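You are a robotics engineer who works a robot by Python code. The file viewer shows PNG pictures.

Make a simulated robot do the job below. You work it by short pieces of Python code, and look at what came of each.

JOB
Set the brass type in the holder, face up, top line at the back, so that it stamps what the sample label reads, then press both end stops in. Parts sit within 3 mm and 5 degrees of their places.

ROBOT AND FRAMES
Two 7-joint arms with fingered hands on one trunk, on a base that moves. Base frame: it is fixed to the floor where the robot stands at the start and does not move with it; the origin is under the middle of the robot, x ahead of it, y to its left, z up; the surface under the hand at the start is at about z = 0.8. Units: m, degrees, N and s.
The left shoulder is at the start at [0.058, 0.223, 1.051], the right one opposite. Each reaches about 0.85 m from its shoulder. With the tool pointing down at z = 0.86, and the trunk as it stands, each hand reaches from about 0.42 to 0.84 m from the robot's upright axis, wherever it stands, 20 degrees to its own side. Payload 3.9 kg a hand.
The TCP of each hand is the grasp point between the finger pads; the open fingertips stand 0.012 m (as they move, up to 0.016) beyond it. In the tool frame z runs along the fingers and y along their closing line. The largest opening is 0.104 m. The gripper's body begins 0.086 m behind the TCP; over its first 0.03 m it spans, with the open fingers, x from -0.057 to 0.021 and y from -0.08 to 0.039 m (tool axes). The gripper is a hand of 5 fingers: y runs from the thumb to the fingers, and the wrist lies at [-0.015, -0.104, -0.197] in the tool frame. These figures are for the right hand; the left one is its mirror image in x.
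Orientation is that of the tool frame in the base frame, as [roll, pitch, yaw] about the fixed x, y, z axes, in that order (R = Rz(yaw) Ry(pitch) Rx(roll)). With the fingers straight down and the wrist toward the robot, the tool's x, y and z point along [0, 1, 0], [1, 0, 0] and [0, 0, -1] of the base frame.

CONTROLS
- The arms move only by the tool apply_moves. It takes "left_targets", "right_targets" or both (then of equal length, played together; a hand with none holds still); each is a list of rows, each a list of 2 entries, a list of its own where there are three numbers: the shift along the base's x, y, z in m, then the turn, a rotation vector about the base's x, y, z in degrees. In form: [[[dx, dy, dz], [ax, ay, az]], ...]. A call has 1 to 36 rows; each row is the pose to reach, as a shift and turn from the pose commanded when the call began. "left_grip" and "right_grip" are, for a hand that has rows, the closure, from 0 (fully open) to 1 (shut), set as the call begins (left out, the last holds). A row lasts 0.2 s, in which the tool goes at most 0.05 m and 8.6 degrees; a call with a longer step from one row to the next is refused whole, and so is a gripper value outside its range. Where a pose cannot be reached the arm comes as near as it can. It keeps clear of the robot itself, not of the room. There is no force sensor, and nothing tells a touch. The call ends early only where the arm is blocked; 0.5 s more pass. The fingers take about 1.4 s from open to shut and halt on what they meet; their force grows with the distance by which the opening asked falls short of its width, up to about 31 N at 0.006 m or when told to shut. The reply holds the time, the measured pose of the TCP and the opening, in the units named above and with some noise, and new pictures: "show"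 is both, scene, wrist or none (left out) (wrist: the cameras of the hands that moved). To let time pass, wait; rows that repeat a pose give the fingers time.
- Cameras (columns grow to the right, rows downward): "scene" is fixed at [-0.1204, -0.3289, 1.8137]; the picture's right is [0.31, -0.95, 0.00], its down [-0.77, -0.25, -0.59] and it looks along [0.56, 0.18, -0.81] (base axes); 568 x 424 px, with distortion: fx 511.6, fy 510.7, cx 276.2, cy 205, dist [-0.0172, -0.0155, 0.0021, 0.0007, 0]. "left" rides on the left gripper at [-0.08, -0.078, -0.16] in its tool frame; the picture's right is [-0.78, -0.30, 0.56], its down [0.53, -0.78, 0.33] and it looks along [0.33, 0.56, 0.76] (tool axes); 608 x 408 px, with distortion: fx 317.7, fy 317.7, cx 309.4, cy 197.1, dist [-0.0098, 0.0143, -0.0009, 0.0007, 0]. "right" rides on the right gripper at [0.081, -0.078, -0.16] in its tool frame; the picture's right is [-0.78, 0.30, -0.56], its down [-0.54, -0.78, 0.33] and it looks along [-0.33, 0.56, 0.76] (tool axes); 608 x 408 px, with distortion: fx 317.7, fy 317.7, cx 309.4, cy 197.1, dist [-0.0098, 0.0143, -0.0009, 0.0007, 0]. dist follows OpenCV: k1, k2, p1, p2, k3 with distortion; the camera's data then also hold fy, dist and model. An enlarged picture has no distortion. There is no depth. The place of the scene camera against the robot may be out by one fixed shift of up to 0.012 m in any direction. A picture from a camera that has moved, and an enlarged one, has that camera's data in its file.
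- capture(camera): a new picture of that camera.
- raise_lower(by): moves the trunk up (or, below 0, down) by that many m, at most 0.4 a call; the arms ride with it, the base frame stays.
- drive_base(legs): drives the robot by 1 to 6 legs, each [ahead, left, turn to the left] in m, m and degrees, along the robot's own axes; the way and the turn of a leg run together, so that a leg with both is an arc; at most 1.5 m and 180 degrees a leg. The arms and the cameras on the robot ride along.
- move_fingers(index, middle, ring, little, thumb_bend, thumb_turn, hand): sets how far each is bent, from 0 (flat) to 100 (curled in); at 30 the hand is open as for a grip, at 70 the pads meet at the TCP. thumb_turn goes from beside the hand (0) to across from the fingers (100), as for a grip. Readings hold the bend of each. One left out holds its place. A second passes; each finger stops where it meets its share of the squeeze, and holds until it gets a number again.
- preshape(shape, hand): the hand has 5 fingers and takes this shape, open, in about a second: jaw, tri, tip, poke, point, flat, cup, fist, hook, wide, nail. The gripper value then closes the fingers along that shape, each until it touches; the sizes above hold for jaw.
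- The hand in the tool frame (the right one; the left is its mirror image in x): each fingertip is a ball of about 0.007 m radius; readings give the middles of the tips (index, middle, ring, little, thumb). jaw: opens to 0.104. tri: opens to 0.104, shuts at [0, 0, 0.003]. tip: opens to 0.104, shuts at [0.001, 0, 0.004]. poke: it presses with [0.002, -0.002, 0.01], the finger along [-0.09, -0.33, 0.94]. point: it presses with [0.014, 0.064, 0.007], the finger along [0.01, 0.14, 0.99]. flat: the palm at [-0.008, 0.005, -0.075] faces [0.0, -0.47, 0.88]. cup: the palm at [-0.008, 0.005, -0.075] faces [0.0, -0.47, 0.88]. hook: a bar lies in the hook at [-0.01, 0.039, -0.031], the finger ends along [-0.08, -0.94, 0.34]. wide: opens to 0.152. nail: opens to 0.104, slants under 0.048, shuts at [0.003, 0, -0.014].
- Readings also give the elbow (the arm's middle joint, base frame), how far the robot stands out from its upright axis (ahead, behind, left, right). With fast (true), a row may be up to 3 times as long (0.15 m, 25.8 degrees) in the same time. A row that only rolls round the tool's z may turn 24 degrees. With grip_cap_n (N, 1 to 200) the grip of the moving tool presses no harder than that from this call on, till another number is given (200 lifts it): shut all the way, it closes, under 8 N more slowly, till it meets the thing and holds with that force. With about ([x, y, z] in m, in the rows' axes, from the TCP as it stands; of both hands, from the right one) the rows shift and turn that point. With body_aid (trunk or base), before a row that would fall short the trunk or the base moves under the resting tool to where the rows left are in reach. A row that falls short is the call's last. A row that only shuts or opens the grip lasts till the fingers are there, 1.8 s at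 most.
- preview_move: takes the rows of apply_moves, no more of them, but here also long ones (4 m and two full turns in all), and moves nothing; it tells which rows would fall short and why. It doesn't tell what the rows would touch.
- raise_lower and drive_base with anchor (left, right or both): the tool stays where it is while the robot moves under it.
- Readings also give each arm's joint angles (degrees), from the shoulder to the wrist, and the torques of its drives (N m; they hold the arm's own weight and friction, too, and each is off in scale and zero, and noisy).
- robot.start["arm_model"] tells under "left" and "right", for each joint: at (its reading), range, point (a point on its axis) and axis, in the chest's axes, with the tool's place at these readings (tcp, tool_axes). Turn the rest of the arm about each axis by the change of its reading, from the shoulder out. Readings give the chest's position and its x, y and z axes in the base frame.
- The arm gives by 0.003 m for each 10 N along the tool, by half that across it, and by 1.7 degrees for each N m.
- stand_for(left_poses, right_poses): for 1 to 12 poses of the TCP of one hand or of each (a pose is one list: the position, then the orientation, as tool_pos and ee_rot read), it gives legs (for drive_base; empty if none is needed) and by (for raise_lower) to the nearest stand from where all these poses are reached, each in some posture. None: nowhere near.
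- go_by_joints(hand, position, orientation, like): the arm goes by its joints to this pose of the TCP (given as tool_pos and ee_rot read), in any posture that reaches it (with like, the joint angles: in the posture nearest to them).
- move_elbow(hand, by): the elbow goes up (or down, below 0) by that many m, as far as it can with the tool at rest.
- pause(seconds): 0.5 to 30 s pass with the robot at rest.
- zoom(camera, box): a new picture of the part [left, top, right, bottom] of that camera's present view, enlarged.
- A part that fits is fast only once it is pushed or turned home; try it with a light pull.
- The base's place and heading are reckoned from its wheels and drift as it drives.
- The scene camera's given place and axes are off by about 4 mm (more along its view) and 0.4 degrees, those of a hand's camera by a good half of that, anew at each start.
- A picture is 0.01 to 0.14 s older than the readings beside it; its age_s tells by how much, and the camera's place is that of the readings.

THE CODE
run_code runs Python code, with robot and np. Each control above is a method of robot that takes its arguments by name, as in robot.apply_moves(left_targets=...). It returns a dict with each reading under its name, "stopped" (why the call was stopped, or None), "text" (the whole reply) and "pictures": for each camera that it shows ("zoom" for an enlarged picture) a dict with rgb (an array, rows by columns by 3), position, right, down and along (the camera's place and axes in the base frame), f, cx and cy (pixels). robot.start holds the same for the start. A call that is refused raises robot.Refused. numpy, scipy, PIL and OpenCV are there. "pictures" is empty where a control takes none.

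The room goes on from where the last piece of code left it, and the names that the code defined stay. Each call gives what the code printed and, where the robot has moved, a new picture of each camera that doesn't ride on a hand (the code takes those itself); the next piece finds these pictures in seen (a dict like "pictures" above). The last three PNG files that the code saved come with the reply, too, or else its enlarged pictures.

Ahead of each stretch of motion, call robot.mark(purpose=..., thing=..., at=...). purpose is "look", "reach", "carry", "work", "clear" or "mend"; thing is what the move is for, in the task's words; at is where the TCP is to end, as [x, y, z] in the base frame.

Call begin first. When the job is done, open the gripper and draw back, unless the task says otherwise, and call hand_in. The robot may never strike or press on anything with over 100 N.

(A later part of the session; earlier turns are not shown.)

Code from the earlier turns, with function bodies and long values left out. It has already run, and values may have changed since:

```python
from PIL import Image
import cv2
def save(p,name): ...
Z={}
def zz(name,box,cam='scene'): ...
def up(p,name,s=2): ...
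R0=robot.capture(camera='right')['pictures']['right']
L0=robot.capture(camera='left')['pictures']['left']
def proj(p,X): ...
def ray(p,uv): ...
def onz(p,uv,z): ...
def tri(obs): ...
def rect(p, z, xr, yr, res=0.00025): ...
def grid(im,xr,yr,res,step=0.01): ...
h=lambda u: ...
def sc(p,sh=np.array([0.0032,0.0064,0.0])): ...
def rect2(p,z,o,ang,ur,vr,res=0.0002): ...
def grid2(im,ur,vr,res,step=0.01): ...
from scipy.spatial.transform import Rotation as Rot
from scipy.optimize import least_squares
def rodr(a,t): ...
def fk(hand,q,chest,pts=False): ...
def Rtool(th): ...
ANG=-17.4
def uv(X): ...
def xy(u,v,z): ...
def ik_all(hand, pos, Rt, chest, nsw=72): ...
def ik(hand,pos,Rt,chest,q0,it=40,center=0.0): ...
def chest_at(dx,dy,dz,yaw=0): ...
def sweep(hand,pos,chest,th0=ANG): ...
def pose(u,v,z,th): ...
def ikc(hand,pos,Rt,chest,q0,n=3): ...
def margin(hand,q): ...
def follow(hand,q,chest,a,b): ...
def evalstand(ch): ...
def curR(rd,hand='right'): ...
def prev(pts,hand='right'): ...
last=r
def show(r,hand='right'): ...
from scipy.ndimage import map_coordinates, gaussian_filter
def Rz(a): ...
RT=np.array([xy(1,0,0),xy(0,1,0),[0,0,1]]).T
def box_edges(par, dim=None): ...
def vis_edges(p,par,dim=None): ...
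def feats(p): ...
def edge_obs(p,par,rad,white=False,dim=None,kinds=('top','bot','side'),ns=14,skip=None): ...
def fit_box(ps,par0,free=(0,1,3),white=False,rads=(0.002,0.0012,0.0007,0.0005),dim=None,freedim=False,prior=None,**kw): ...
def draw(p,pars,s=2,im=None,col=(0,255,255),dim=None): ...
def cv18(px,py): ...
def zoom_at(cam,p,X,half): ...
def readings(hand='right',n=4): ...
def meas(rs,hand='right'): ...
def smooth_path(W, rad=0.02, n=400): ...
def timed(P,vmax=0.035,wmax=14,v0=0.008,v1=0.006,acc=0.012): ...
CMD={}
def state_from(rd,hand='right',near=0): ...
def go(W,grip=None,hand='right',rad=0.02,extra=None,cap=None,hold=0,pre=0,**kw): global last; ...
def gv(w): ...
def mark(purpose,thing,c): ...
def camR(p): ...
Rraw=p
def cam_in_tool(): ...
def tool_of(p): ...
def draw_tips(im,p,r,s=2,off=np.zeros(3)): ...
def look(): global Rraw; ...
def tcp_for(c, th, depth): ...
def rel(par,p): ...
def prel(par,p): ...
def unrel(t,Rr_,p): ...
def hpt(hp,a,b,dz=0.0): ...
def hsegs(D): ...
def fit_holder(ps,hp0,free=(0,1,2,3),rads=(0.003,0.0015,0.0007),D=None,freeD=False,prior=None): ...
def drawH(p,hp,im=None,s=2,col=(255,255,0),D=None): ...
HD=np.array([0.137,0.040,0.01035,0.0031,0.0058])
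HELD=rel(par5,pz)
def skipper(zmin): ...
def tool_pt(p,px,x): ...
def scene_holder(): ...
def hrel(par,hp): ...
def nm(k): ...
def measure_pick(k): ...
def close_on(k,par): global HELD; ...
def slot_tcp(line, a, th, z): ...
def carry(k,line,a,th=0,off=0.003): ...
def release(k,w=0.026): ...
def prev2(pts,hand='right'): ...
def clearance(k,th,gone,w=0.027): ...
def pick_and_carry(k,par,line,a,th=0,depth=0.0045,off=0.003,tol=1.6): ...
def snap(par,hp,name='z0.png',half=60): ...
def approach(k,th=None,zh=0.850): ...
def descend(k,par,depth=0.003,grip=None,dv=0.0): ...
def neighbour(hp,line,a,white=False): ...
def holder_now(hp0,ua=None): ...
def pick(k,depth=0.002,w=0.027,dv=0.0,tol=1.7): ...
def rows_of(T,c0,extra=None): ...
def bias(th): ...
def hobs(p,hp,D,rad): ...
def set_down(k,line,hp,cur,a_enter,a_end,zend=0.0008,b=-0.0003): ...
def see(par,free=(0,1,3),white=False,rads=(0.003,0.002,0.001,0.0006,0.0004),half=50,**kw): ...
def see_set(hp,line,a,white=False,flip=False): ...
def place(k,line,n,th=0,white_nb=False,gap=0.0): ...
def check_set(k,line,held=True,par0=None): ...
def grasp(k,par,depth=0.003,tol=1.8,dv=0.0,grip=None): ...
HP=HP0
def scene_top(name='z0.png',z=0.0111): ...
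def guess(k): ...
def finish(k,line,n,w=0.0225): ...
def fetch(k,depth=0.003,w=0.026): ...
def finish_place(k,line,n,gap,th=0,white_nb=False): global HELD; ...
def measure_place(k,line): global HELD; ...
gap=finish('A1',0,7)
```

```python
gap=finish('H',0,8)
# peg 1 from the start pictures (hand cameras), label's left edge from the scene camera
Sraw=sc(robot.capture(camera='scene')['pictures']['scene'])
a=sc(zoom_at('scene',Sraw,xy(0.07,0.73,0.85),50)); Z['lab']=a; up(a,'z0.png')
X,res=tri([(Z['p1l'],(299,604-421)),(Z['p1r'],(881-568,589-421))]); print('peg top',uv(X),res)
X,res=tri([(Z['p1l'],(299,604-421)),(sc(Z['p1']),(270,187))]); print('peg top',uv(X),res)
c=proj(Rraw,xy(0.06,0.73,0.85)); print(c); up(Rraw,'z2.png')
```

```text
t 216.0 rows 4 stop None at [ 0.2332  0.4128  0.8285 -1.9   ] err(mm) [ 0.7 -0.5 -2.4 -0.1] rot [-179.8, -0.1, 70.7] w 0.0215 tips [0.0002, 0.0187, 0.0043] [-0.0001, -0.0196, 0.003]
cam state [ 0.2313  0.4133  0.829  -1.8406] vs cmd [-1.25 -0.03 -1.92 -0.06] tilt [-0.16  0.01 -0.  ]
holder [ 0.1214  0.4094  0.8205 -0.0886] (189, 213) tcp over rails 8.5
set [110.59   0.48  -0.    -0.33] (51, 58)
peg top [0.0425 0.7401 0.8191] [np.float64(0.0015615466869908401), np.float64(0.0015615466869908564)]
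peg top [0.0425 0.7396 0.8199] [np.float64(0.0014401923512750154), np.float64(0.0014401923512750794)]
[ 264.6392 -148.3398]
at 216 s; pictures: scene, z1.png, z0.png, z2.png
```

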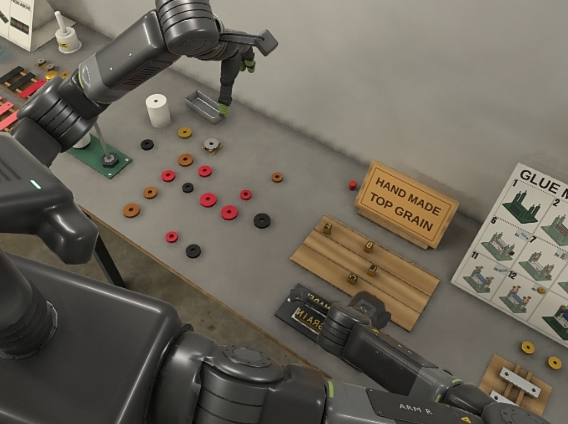

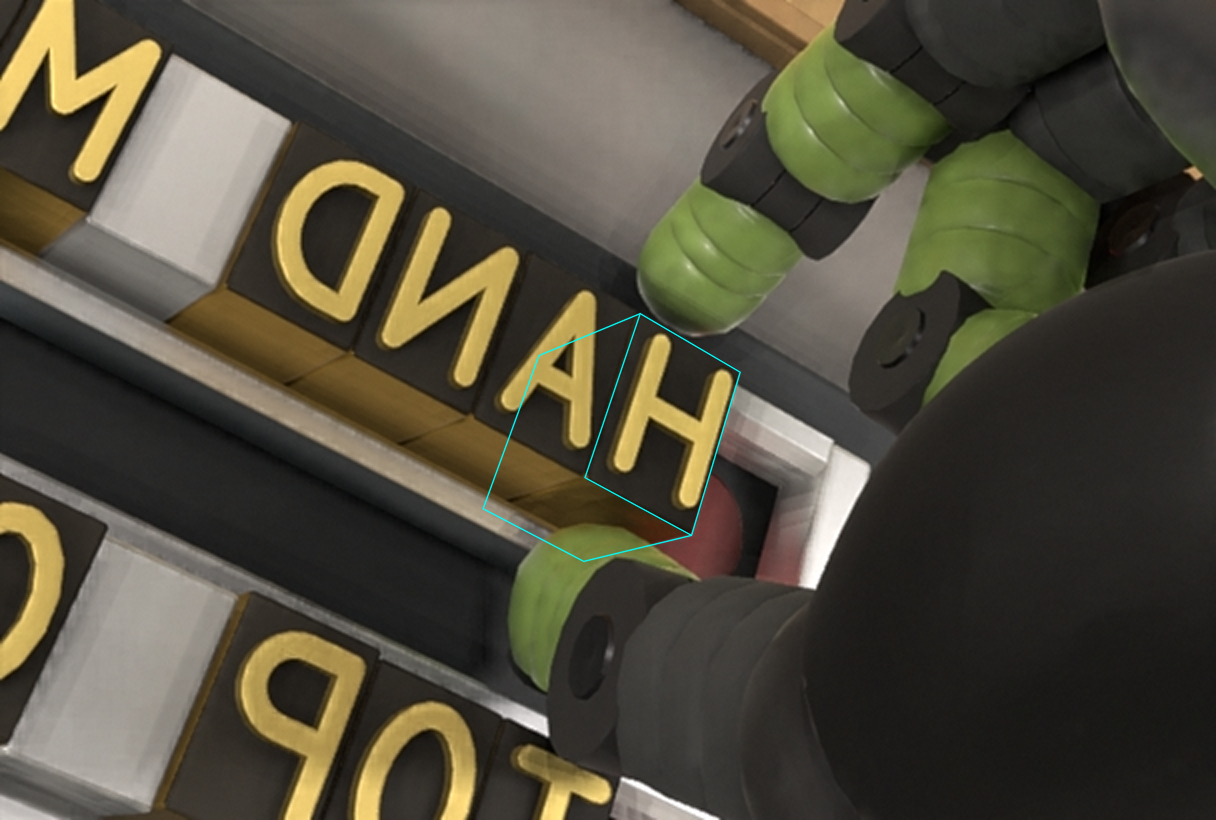

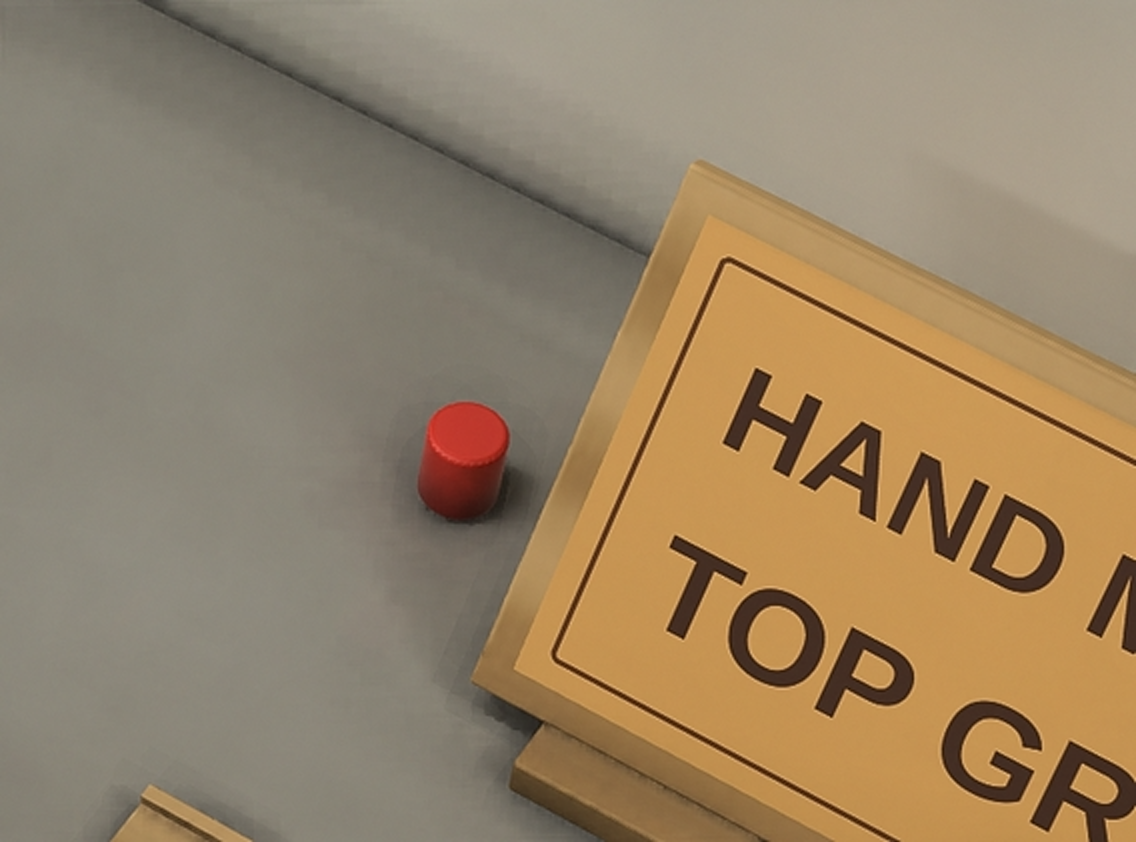

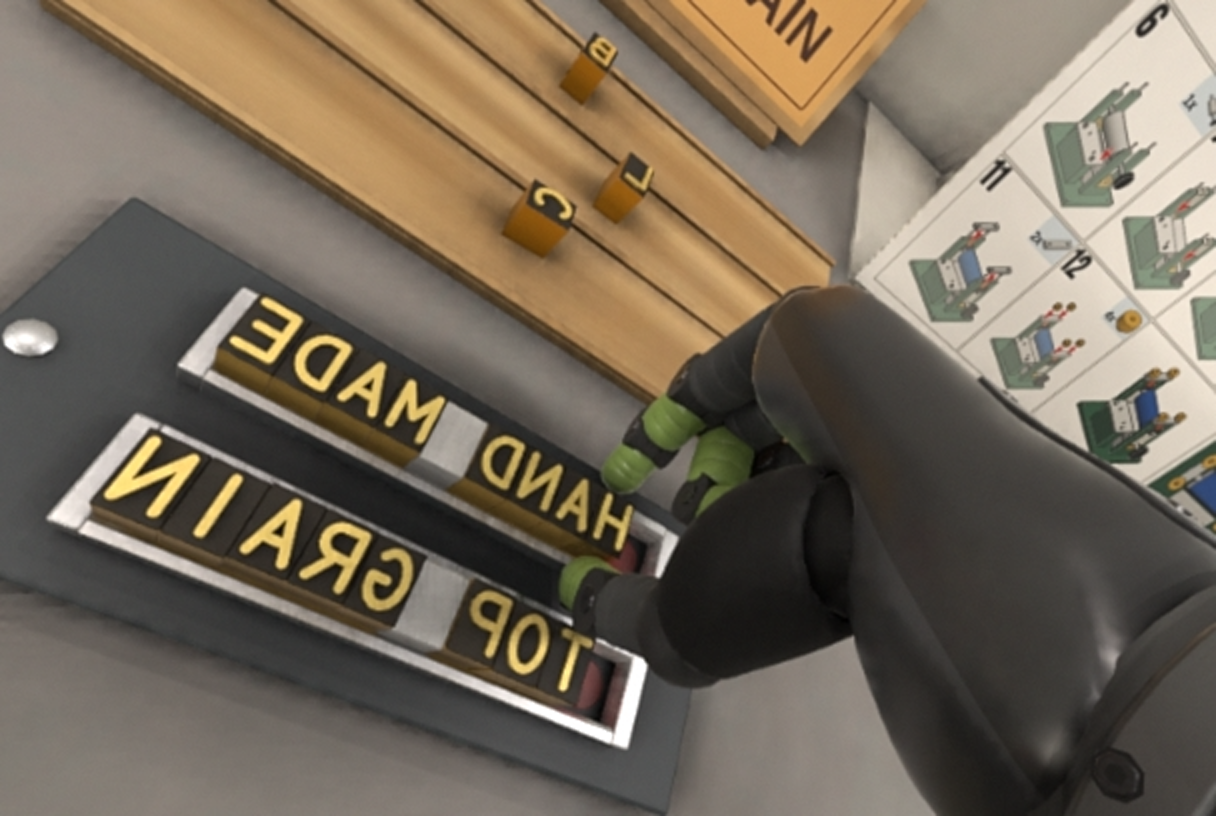

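```python
def cyl_axes(par):
    R=RT@Rot.from_rotvec([par[3],par[4],0],degrees=True).as_matrix(); return xy(*par[:3]),R
def cyl_pts(p,par,D,Hh,n=72):
    # outline points (3D) with kinds: far top rim, near top rim, sides, near bottom rim; returns list of (kind,param)
    c,R=cyl_axes(par); d=R.T@(p['position']-c); a0=np.arctan2(d[1],d[0]); b=np.arccos(min(D/2/np.hypot(d[0],d[1]),1))
    out=[('far',a0+np.pi+t,0) for t in np.linspace(-(np.pi-b)*.95,(np.pi-b)*.95,30)]
    out+=[('bot',a0+t,1) for t in np.linspace(-b*.9,b*.9,24)]
    for sg in (1,-1): out+=[('side',a0+sg*b,h_) for h_ in np.linspace(.12,.88,12)]
    return out
def cyl_xyz(par,D,Hh,ang,hh):
    c,R=cyl_axes(par); ang=np.asarray(ang,float);hh=np.asarray(hh,float)
    return c+np.stack([D/2*np.cos(ang),D/2*np.sin(ang),-Hh*hh],-1)@R.T
def redness(p):
    if 'red' not in p:
        im=cv2.GaussianBlur(p['rgb'].astype(np.float32),(0,0),0.8); p['red']=(im[...,0]-im[...,1])/(im[...,0]+im[...,1]+12)
    return p['red']
def fit_cyl(ps,par0,D,Hh,free=(0,1,2),freedim=False,rads=(0.003,0.0015,0.0008,0.0005),prior=None,skip=None):
    par=np.array(par0,float); p00=par.copy(); free=list(free); scl=np.array([1e-3,1e-3,1e-3,3,3]); dim=np.array([D,Hh])
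    for rad in rads:
        O=[]
        for p in ps:
            F=redness(p); G=feats(p)['green'].astype(np.float32); Hq,Wq=F.shape; ob=[]; cen=proj(p,cyl_xyz(par,0,dim[1],0,0.5))
            for k,a,h_ in cyl_pts(p,par,*dim):
                X=cyl_xyz(par,*dim,a,h_)
                if skip is not None and skip(X): continue
                c=proj(p,X); d=proj(p,cyl_xyz(par,*dim,a,h_+.01) if k=='side' else cyl_xyz(par,*dim,a+.01,h_))-c; d/=np.linalg.norm(d); n=np.array([-d[1],d[0]])
                if n@(c-cen)<0: n=-n
                ppm=p['f']/((X-p['position'])@p['along']); Rr_=max(rad*ppm,2.5); ts=np.arange(-Rr_,Rr_+.01,.33); pts=c+ts[:,None]*n
                if pts.min()<1 or pts[:,0].max()>Wq-2 or pts[:,1].max()>Hq-2: continue
                g=lambda im:map_coordinates(im,[pts[:,1],pts[:,0]],order=1)
                if g(G).max()>0.5 and (k!='far'): continue
                v=g(F); s_=gaussian_filter(-np.gradient(v),1.0); m=int(np.argmax(s_))
                if m in (0,len(ts)-1) or v[:m].max()-v[m:].min()<0.2: continue
                ob.append((a,h_,c+ts[m]*n,n,ppm))
            O.append((p,ob))
        def un(x):
            pp=par.copy(); pp[free]+=x[:len(free)]*scl[free]; return pp,(dim+x[len(free):]*1e-3 if freedim else dim)
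        def f(x):
            pp,dd=un(x); out=[x*0.02]
            for p,ob in O:
                if not ob: continue
                c=proj(p,cyl_xyz(pp,*dd,[o[0] for o in ob],[o[1] for o in ob])); out.append(((c-np.array([o[2] for o in ob]))*np.array([o[3] for o in ob])).sum(1)/ob[0][4]*1e3)
            if prior is not None: out.append((pp-p00)/scl*np.array(prior))
            return np.concatenate(out)
        s_=least_squares(f,np.zeros(len(free)+2*freedim),loss='cauchy',f_scale=max(rad*250,0.15)); par,dim=un(s_.x)
    return par,dim,(int((np.abs(s_.fun)<0.25).sum()),len(s_.fun))
def drawC(p,par,D,Hh,im=None,s=2):
    if im is None: im=cv2.resize(p['rgb'],None,fx=s,fy=s,interpolation=cv2.INTER_CUBIC)
    t=np.linspace(0,2*np.pi,60)
    for h_ in (0,1):
        c=((proj(p,cyl_xyz(par,D,Hh,t,np.full_like(t,h_)))+.5)*s-.5)*16; cv2.polylines(im,[c.astype(np.int32)],False,(0,255,255),1,cv2.LINE_AA,4)
    return im
for nme,p in (('scene',Z['lab']),('left',Z['p1l']),('right',Z['p1r'])):
    px={'scene':h((467,433)),'left':(299,183),'right':(313,168)}[nme]
    c=uv(onz(p,px,0.823)); par,dim,info=fit_cyl([p],[c[0],c[1],0.823,0,0],0.018,0.022,free=(0,1),freedim=True); print(nme,par,dim*1e3,info)
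    if nme=='left': Image.fromarray(drawC(p,par,*dim)).save('z0.png')
    if nme=='scene': PEG1=par.copy()
c=uv(onz(sc(Z['p2']),(840-568,182),0.823)); PEG2,dim,info=fit_cyl([sc(Z['p2'])],[c[0],c[1],0.823,0,0],0.018,0.022,free=(0,1),freedim=True); print(PEG2,dim*1e3,info)
# label corners: scene + start right camera
for n,s_,r_ in [('TL',(697,160),(412,13)),('BL',(471,679),(310,141))]:
    X,res=tri([(Z['lab'],h(s_)),(R0,h(r_))]); print(n,uv(X),res)
X,res=tri([(Z['lab'],h((471,679))),(L0,h((1086,213)))]); print('BL left',uv(X),res)
```

```text
scene [0.0432 0.7356 0.823  0.     0.    ] [17.377  19.2968] (71, 80)
left [0.0419 0.7389 0.823  0.     0.    ] [17.9654 18.9542] (64, 66)
right [0.0454 0.7352 0.823  0.     0.    ] [17.646  19.2434] (67, 68)
[-0.8365  0.7547  0.823   0.      0.    ] [17.32   19.7483] (76, 82)
TL [0.0727 0.7566 0.9132] [np.float64(0.00018309488765560223), np.float64(0.0001830948876557439)]
BL [0.0712 0.6947 0.8002] [np.float64(0.00010238501012750419), np.float64(0.00010238501012757333)]
BL left [0.0738 0.6897 0.8097] [np.float64(0.0014290904782941261), np.float64(0.0014290904782941695)]
at 216 s; pictures: z0.png
```

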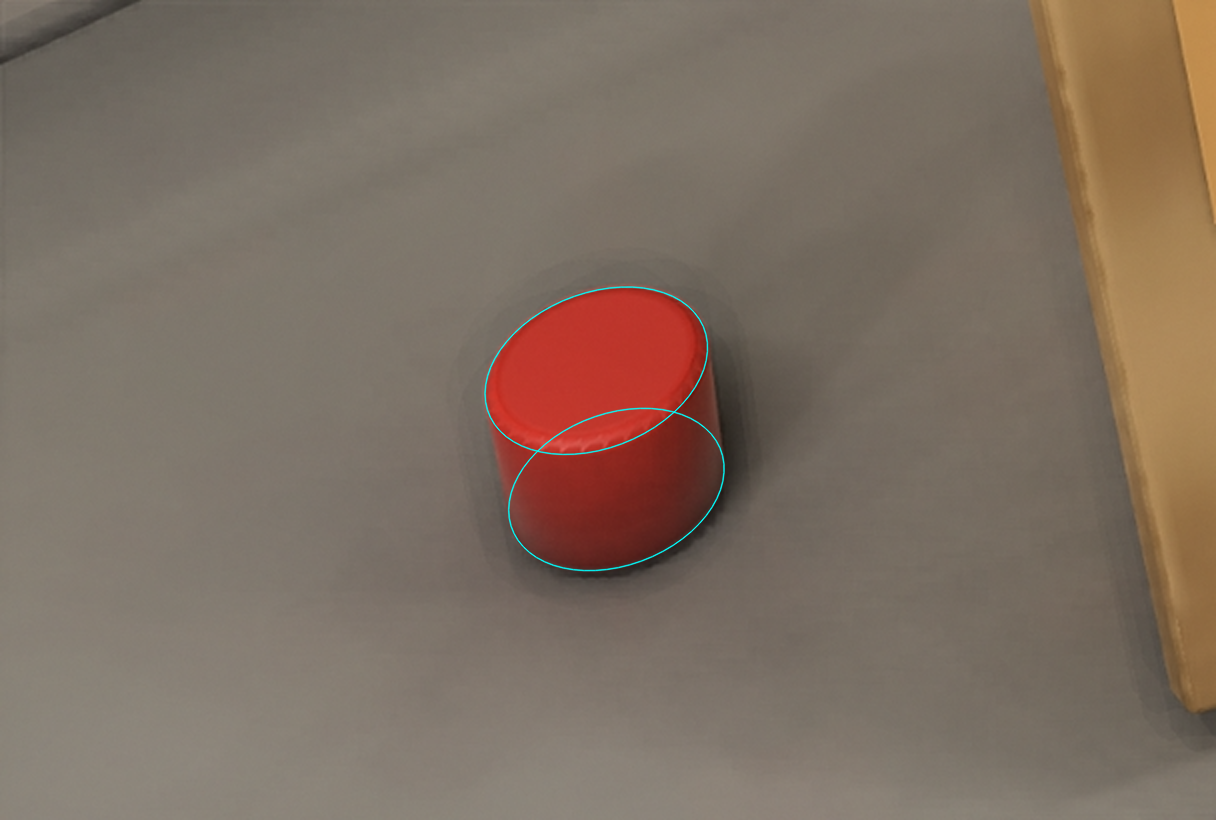

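```python
print('middle DIP pin',tool_pt(Rraw,h((689,492)),-0.003),'middle PIP',tool_pt(Rraw,h((722,410)),-0.005))
SPH=np.array([(0,20,4,7.5),(0,28,-9,8),(1,34,-20,9),(2,40,-30,9),(3,36,-52,11),(5,30,-75,12),
(-11,24,-28,9),(-10,2,-30,9),(-11,27,-54,11),(-11,28,-80,12),
(-27,22,-34,9),(-26,2,-38,9),(-28,25,-60,11),(-28,26,-85,12),
(-42,18,-46,9),(-39,0,-50,9),(-44,20,-70,11),(-45,20,-92,13),
(0,-21,3,8),(0,-32,-17,10),(0,-38,-34,12),(0,-42,-50,14),(0,-45,-75,22),
(-47,29,-96,10),(-47,-20,-96,10),(-47,-70,-106,10),(11,29,-96,10),(11,-70,-106,10),(-15,-71,-153,42),(-15,-104,-197,52),(81,-78,-160,30)])*1e-3
def Rlean(th,lean):  # lean>0: hand leans to its left (tool +x side), about the pinch axis
    return Rtool(ANG+th)@Rot.from_euler('y',-lean,degrees=True).as_matrix()
def label_dist(P):
    a=np.array([0.690,0.803]);b=np.array([0.757,0.913]); d=(b-a)/np.linalg.norm(b-a); n=np.array([d[1],-d[0]])
    q=P[:,1:]-a; l=q@d; t=q@n
    dl=np.maximum(np.maximum(-l,l-np.linalg.norm(b-a)),0); dt=np.maximum(np.maximum(-t,t-0.010),0); du=np.maximum(0.0715-P[:,0],0)
    return np.sqrt(dl**2+dt**2+du**2)
def hand_uv(c,R): return c+SPH[:,:3]@(RT.T@R).T
print(uv(Rlean(0,25)@np.array([0,0,-1])))
ch=(np.array(last['chest position']),np.array(last['chest axes'])); q0=np.array(last['right_joint angles'])
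c=np.array([0.0435,0.7365,0.818])
for th in (-15,0,15,30,45):
    row=[]
    for lean in (0,15,20,25,30,35):
        R=Rlean(th,lean); ax=uv(R[:,2]); m=1
        for t in np.linspace(0,0.12,13):
            P=hand_uv(c-ax*t,R); m=min(m,(label_dist(P)-SPH[:,3]).min()); 
        w=0.815-(hand_uv(c,R)[:,1]+SPH[:,3]).max()
        q,ok=ikc('right',xy(*c),R,ch,[60,50,-60,50,60,-60,20],10)
        row.append(f"{lean}:{m*1e3:.0f}/{w*1e3:.0f}/{'j4=%d'%q[3] if ok else 'no'}")
    print(th,row)
```

```text
middle DIP pin [ -3.       0.2562 -34.8634] middle PIP [ -5.      27.9452 -37.024 ]
[-0.4226 -0.      0.9063]
-15 ['0:-12/30/j4=29', '15:-11/28/no', '20:-7/27/no', '25:-3/26/no', '30:2/25/no', '35:7/24/no']
0 ['0:-13/29/j4=35', '15:-7/29/j4=18', '20:-1/29/no', '25:2/29/no', '30:7/29/no', '35:12/29/no']
15 ['0:-10/28/j4=34', '15:-5/33/j4=33', '20:0/34/j4=31', '25:5/35/j4=28', '30:11/35/j4=24', '35:14/36/j4=15']
30 ['0:-9/20/j4=27', '15:-2/33/j4=38', '20:2/38/j4=39', '25:7/42/j4=40', '30:10/43/j4=40', '35:10/44/j4=40']
45 ['0:-9/15/no', '15:-2/33/j4=36', '20:-1/40/j4=41', '25:0/44/j4=44', '30:1/47/j4=47', '35:2/51/j4=48']
at 216 s; pictures: none, as the robot has not moved
```

```python
EC=np.array([-0.00175,-0.003,-0.001]); PINT=np.array([0.0004,0.0003,0.0035])
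def corr(p):
    q={k:v for k,v in p.items()}; P,R=tool_of(p); q['position']=p['position']-R@EC; q['tcp']=P; q['R']=R; return q
def st5(P,R,near):
    M=RT.T@R; y=M[:,1]; th=np.degrees(np.arctan2(-y[0],y[1])); th=(th-near+180)%360-180+near
    N=Rtool(ANG+th).T@R; lean=-np.degrees(np.arctan2(N[0,2],N[2,2])); return np.r_[uv(P),th,lean], np.degrees(np.arcsin(y[2]))
def timed5(P,vmax=0.035,wmax=8.0,v0=0.008,v1=0.006,acc=0.012):
    d=np.diff(P,axis=0); ds=np.maximum(np.linalg.norm(d[:,:3],axis=1),np.hypot(d[:,3],d[:,4])/wmax*vmax)+1e-9
    s=np.r_[0,np.cumsum(ds)]; sm=(s[1:]+s[:-1])/2
    v=np.minimum(vmax,np.minimum(np.sqrt((v0*.7)**2+2*acc*sm),np.sqrt((v1*.7)**2+2*acc*(s[-1]-sm))))
    t=np.r_[0,np.cumsum(ds/v)]; n=max(int(np.ceil(t[-1])),1); tt=np.linspace(0,t[-1],n+1)[1:]
    return np.stack([np.interp(tt,t,P[:,k]) for k in range(5)],1)
def rows5(T,c0):
    R0_=Rlean(c0[3],c0[4])
    return [[[float(x) for x in xy(*(t[:3]-c0[:3]))],[float(x) for x in Rot.from_matrix(Rlean(t[3],t[4])@R0_.T).as_rotvec(degrees=True)]] for t in T]
def go5(W,grip=None,rad=0.02,cap=None,hold=0,preview=False,**kw):
    global last,C5
    T=timed5(smooth_path([C5]+list(W),rad),**kw); T=np.array(list(T)+[T[-1]]*hold)
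    args={'right_targets':rows5(T,C5)}
    if preview: print(len(T),robot.preview_move(**args)['text']); return T
    if grip is not None: args['right_grip']=float(grip)
    if cap is not None: args['grip_cap_n']=cap
    r=robot.apply_moves(**args); last=r; C5=T[-1].copy()
    m,_=st5(np.array(r['right_tool_pos']),curR(r),C5[3])
    print(f"t {r['time_s']} rows {len(T)} stop {r['stopped']} at {m} err {((m-C5)*[1e3,1e3,1e3,1,1]).round(1)} w {r['right_width']} tips {r['right_fingertips'][0]} {r['right_fingertips'][4]}")
    return r
def look5():
    global Rraw,RC5
    Rraw=robot.capture(camera='right')['pictures']['right']; RC5=corr(Rraw)
    s,pitch=st5(RC5['tcp'],RC5['R'],C5[3]); print('cam state',s,'vs cmd',((s-C5)*[1e3,1e3,1e3,1,1]).round(2),'pitch',round(pitch,2)); return s
def zc(X,half): return corr(zoom_at('right',RC5,X,half))
def tcp5(c,th,lean,depth):
    return np.r_[np.array(c[:3])-[0,0,depth]-RT.T@Rlean(th,lean)@PINT,th,lean]
C5=np.r_[CMD['right'],0.0]
g=tcp5([0.0432,0.7358,0.820],25,32,0.0055); ax=uv(Rlean(25,32)[:,2]); hv=g-np.r_[ax*0.032,0,0]; far=g-np.r_[ax*0.07,0,0]+[0,-0.02,0,0,0]
W=[C5+[0,0,0.04,0,0],far,hv]
T=go5(W,preview=True,rad=0.025,v0=0.005,acc=0.01)
print([round(float((label_dist(hand_uv(t[:3],Rlean(t[3],t[4])))-SPH[:,3]).min()*1e3)) for t in T]); print(T[:,2])
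go5(W+[g],preview=True,rad=0.025);
```

```text
16 every row is in reach
right fingertips at the last pose, as now bent (base frame): [[0.705, -0.243, 0.839], [0.679, -0.226, 0.888], [0.678, -0.236, 0.903], [0.677, -0.242, 0.914], [0.666, -0.247, 0.84]]
[237, 241, 233, 210, 188, 166, 144, 122, 101, 79, 60, 51, 56, 44, 32, 27]
[0.8388 0.8555 0.8709 0.8718 0.8724 0.8729 0.8735 0.874  0.8746 0.8752 0.8757 0.8763 0.8756 0.8627 0.8507 0.8448]
16 every row is in reach
right fingertips at the last pose, as now bent (base frame): [[0.707, -0.259, 0.812], [0.681, -0.243, 0.86], [0.68, -0.252, 0.876], [0.68, -0.259, 0.887], [0.668, -0.264, 0.812]]
at 216 s; pictures: scene
```

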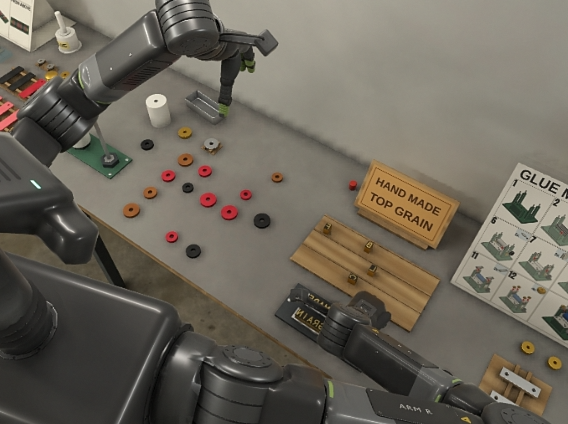

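```python
mark('reach','end stop',g)
go5(W,rad=0.025,v0=0.005,acc=0.01)
s=look5(); C5=s.copy()
pz=zc(xy(0.0432,0.7358,0.812),50)
for z in (0.819,0.821):
    par,dim,info=fit_cyl([pz],[0.0432,0.7358,z,0,0],0.018,0.0195,free=(0,1),freedim=True,rads=(0.005,0.003,0.0015,0.0008,0.0005)); print(par,dim*1e3,info)
Image.fromarray(drawC(pz,par,*dim)).save('z0.png'); up(Rraw,'z1.png')
scene_top('z2.png');
```

```text
t 220.3 rows 16 stop None at [ 0.0249  0.7278  0.8411 25.0528 31.9001] err [-1.7  0.  -3.7  0.1 -0.1] w 0.0215 tips [0.0002, 0.0187, 0.0043] [-0.0001, -0.0196, 0.003]
cam state [ 0.0264  0.7287  0.8422 25.0508 31.9263] vs cmd [-0.21  0.99 -2.67  0.05 -0.07] pitch 0.13
[0.0451 0.7438 0.819  0.     0.    ] [18.4113 20.5794] (65, 71)
[0.0429 0.7412 0.821  0.     0.    ] [18.0843 20.2278] (68, 71)
[0.1235 0.4088 0.823  0.0012] (174, 187)
at 220 s; pictures: scene, z0.png, z1.png, z2.png
```

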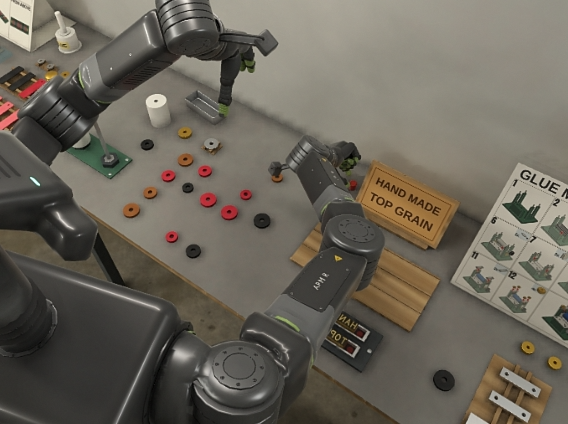

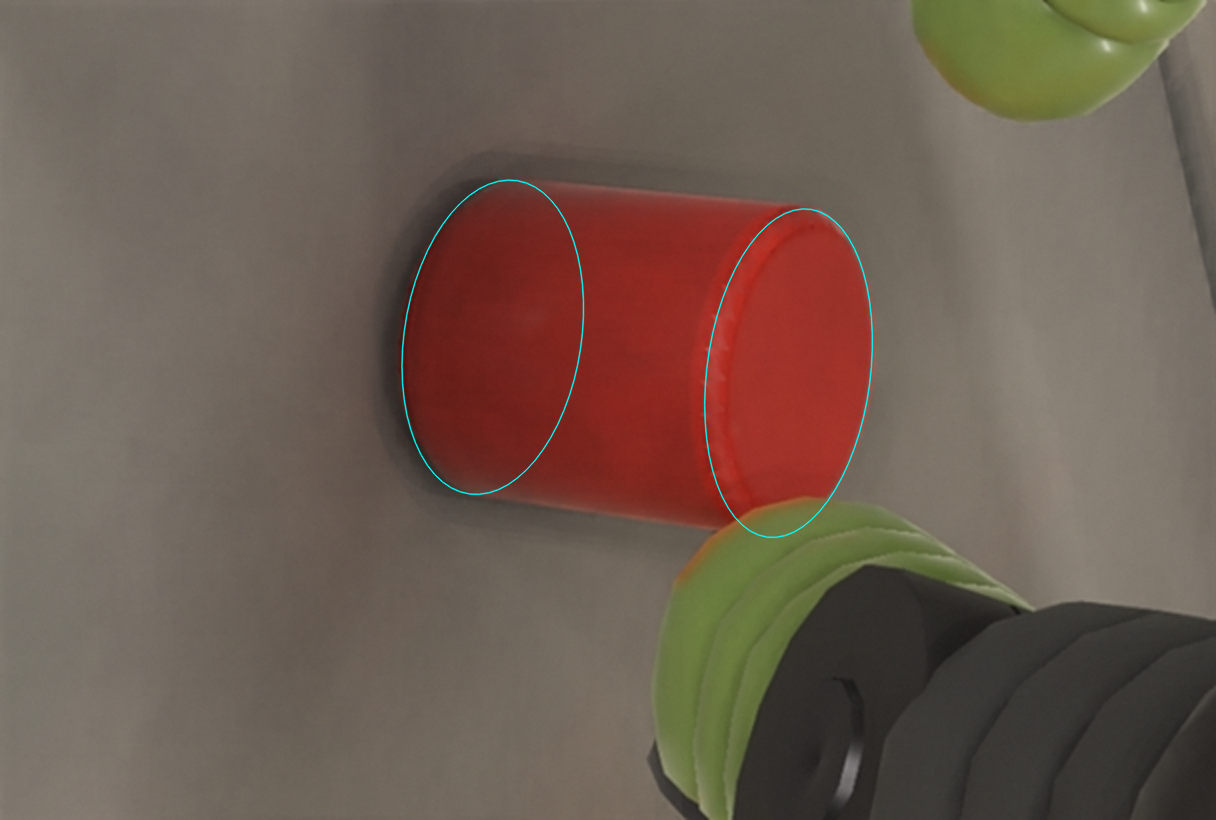

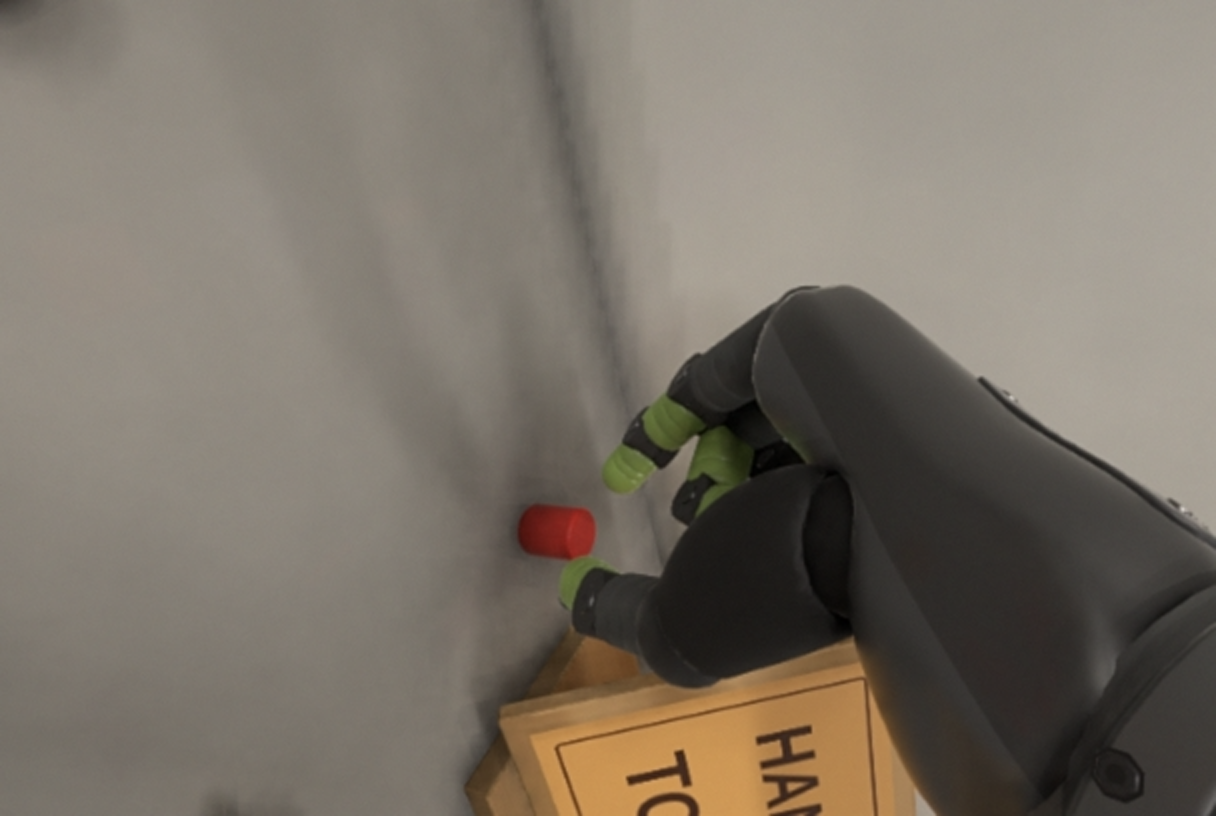

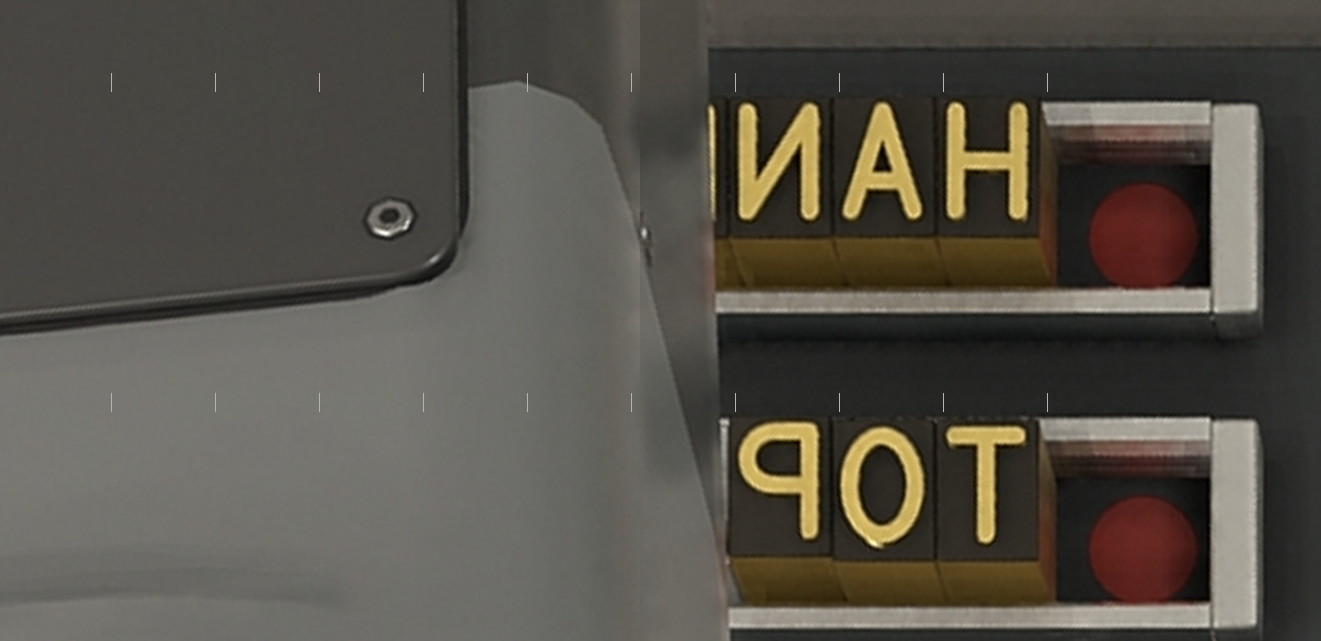

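```python
PD,PH=0.0179,0.020
peg=np.array([0.0416,0.7396,0.8222,0,0])
g=tcp5(peg,25,32,0.0052); mark('reach','end stop',g)
go5([g-np.r_[ax*0.014,0,0],g],grip=gv(0.031),rad=0.008,vmax=0.009,v0=0.004,v1=0.003,acc=0.004)
s=look5()
pz=zc(xy(*peg[:3])-[0,0,0.008],55)
par,dim,info=fit_cyl([pz],peg,PD,PH,free=(0,1,2),prior=[0.05,0.05,0.1,0,0]); print(par,info)
def relC(par,p):
    c,Rp=cyl_axes(par); return p['R'].T@(c-p['tcp']),p['R'].T@Rp[:,2]
print('miss',(tcp5(par,s[3],s[4],0.0052)-s)*1e3, 'in tool',RT.T.shape,(relC(par,pz)[0]-relC(par,pz)[1]*0.0052)*1e3)
im=drawC(pz,par,PD,PH); Image.fromarray(im).save('z0.png'); up(Rraw,'z1.png')
Sraw=sc(robot.capture(camera='scene')['pictures']['scene']); a=sc(zoom_at('scene',Sraw,xy(0.05,0.74,0.84),40)); up(a,'z2.png')
```

```text
t 221.6 rows 5 stop None at [ 0.0399  0.7371  0.8204 25.0528 31.9001] err [-0.4 -1.6  0.2  0.1 -0.1] w 0.0283 tips [-0.0001, 0.0227, 0.0041] [0.0001, -0.0231, 0.0027]
cam state [ 0.0421  0.7373  0.8205 25.0422 31.8526] vs cmd [ 1.76 -1.35  0.33  0.04 -0.15] pitch 0.17
[0.0428 0.7396 0.8216 0.     0.    ] (78, 84)
miss [-0.5794  1.3624 -0.9316  0.      0.    ] in tool (3, 3) [0.8504 1.7675 4.3231]
at 222 s; pictures: scene, z0.png, z1.png, z2.png
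```

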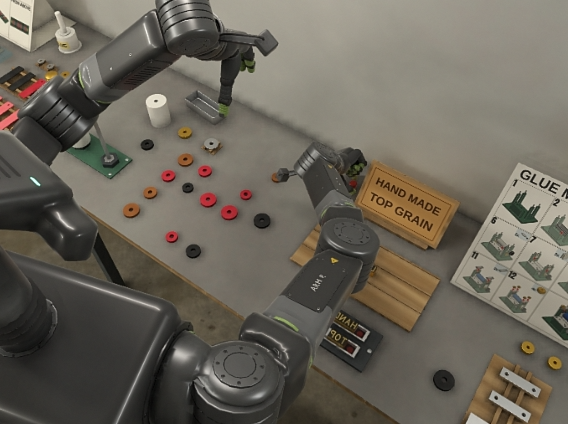

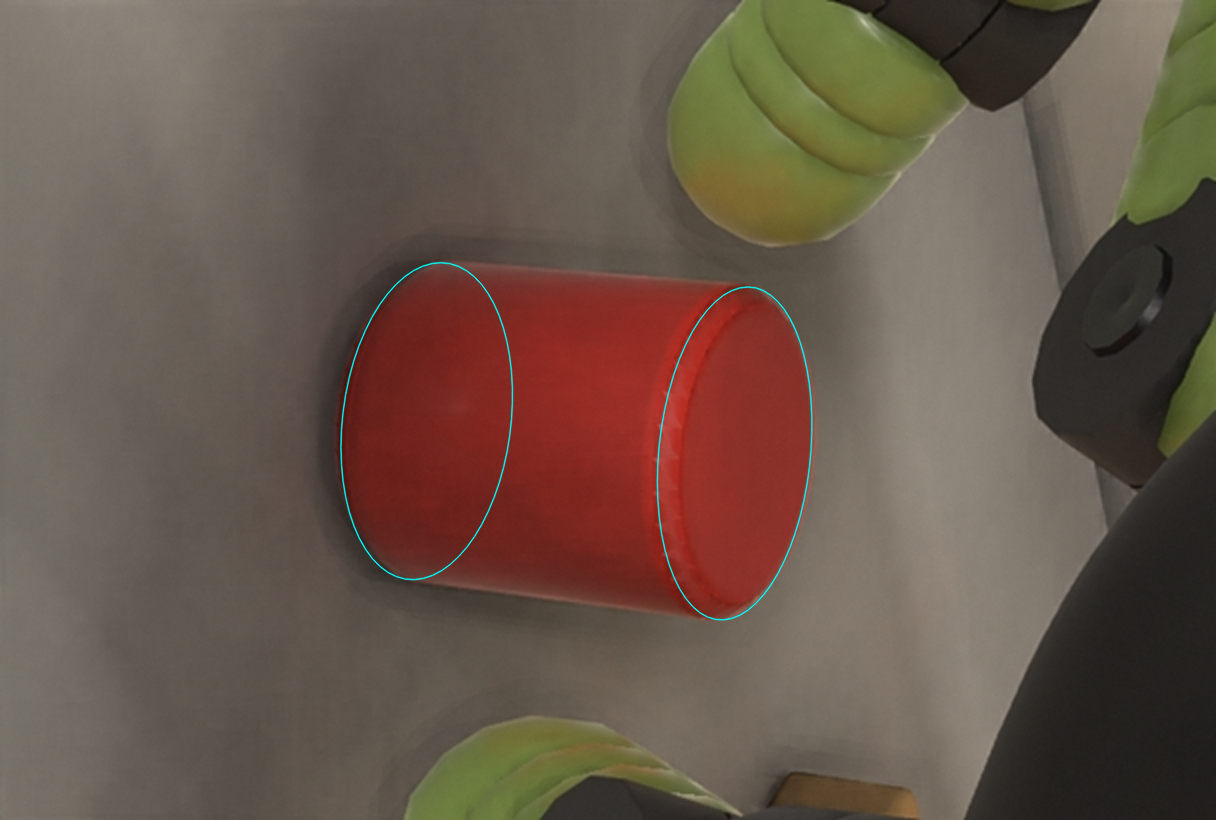

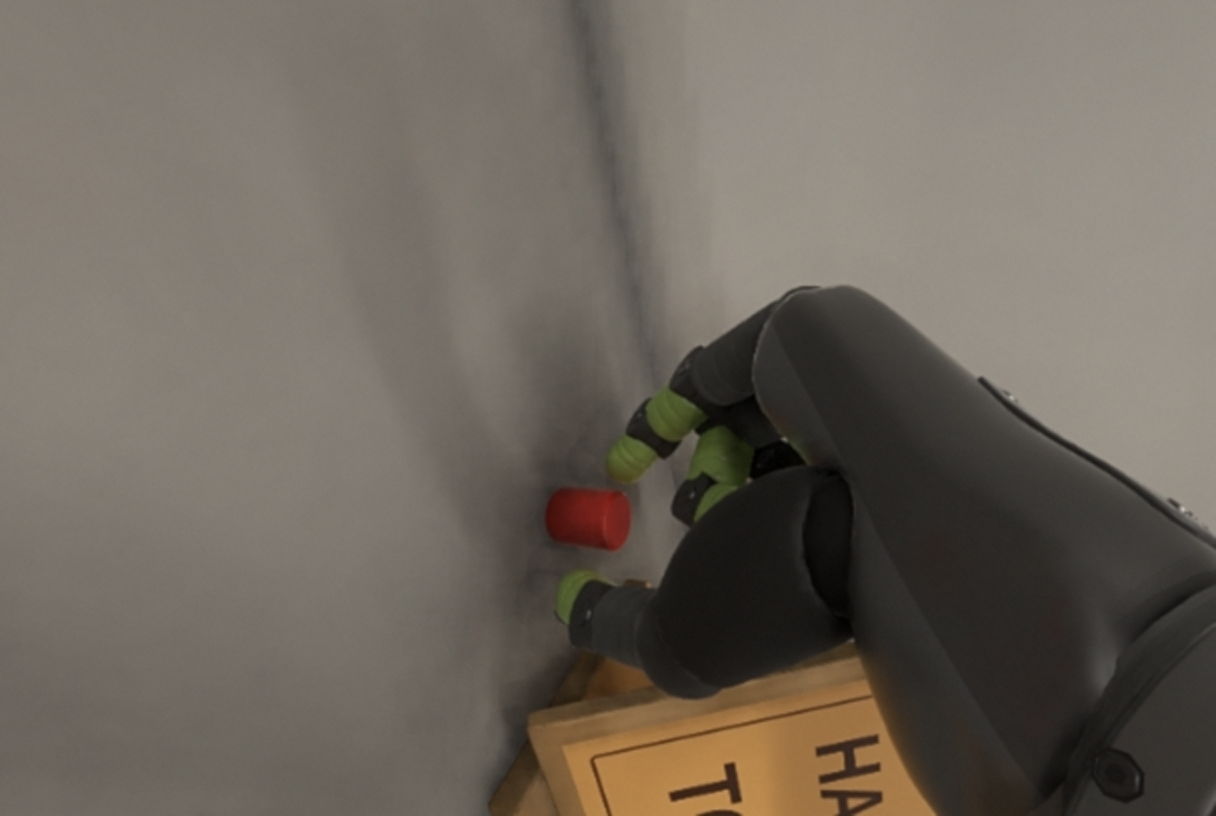

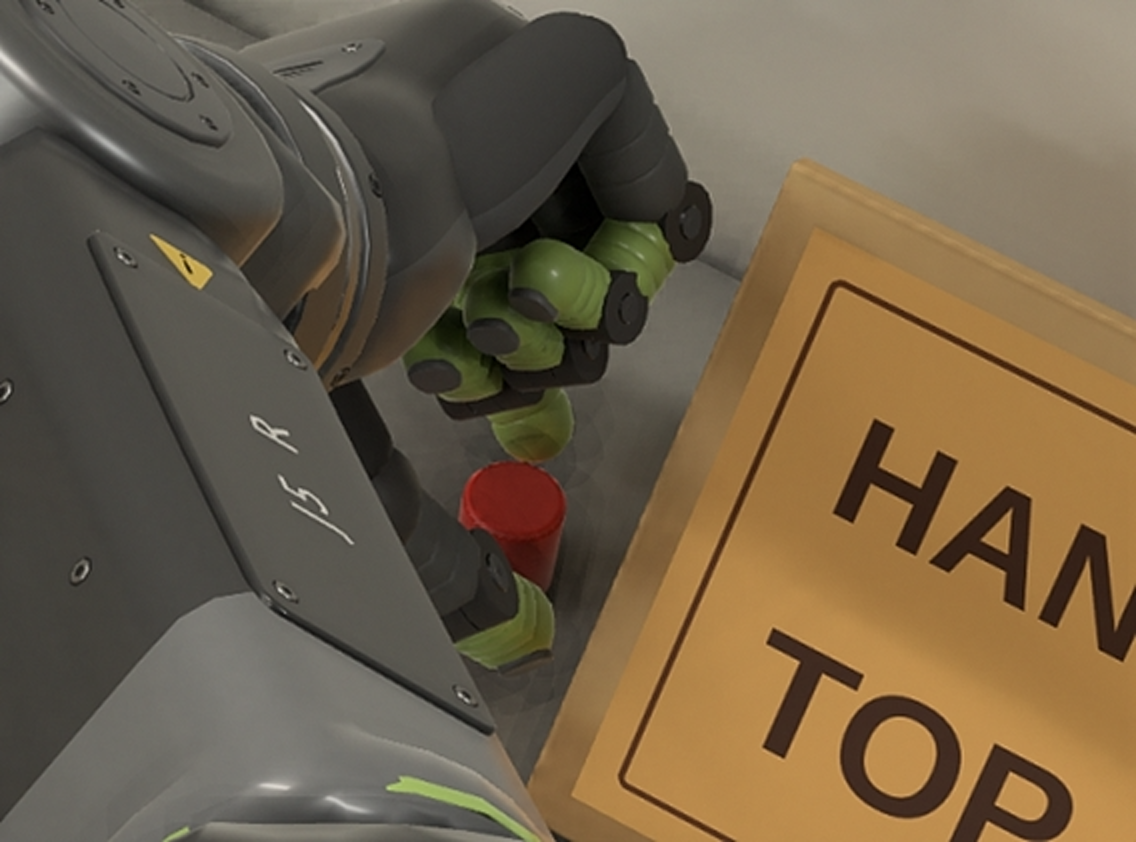

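```python
ps_,_,info=fit_cyl([a],PEG1,0.0175,0.0195,free=(0,1),rads=(0.002,0.001,0.0006)); print(ps_,info)
ims=[]
X0=xy(*par[:3]); dr=X0-pz['position']; dr/=np.linalg.norm(dr)
for d in (0,-0.0015,-0.003):
    sh=xy(*ps_[:3])-(X0+d*dr); S_=5
    crop=(190,170,320,360); im=cv2.resize(a['rgb'][crop[1]:crop[3],crop[0]:crop[2]],None,fx=4,fy=4,interpolation=cv2.INTER_CUBIC)
    for i in (0,4):
        X=pz['tcp']+pz['R']@np.array(last['right_fingertips'][i])+sh; c=(proj(a,X)-crop[:2]+.5)*4-.5
        cv2.circle(im,tuple((c*16).astype(int)),int(0.007*a['f']/((X-a['position'])@a['along'])*4*16),(255,0,255),1,cv2.LINE_AA,4)
    ims.append(im)
Image.fromarray(np.hstack(ims)).save('z0.png')
pw=zc(xy(*par[:3]),75); im=cv2.resize(pw['rgb'],None,fx=2,fy=2,interpolation=cv2.INTER_CUBIC)
for i in (0,4):
    X=pw['tcp']+pw['R']@np.array(last['right_fingertips'][i]); d=X-pw['position']; d/=np.linalg.norm(d); e1=np.cross(d,[0,0,1]);e1/=np.linalg.norm(e1);e2=np.cross(d,e1)
    t=np.linspace(0,2*np.pi,60)[:,None]; c=((proj(pw,X+0.007*(np.cos(t)*e1+np.sin(t)*e2))+.5)*2-.5)*16
    cv2.polylines(im,[c.astype(np.int32)],True,(255,0,255),1,cv2.LINE_AA,4)
Image.fromarray(im).save('z1.png')
```

```text
[0.0434 0.7354 0.823  0.     0.    ] (39, 46)
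at 222 s; pictures: z0.png, z1.png
```

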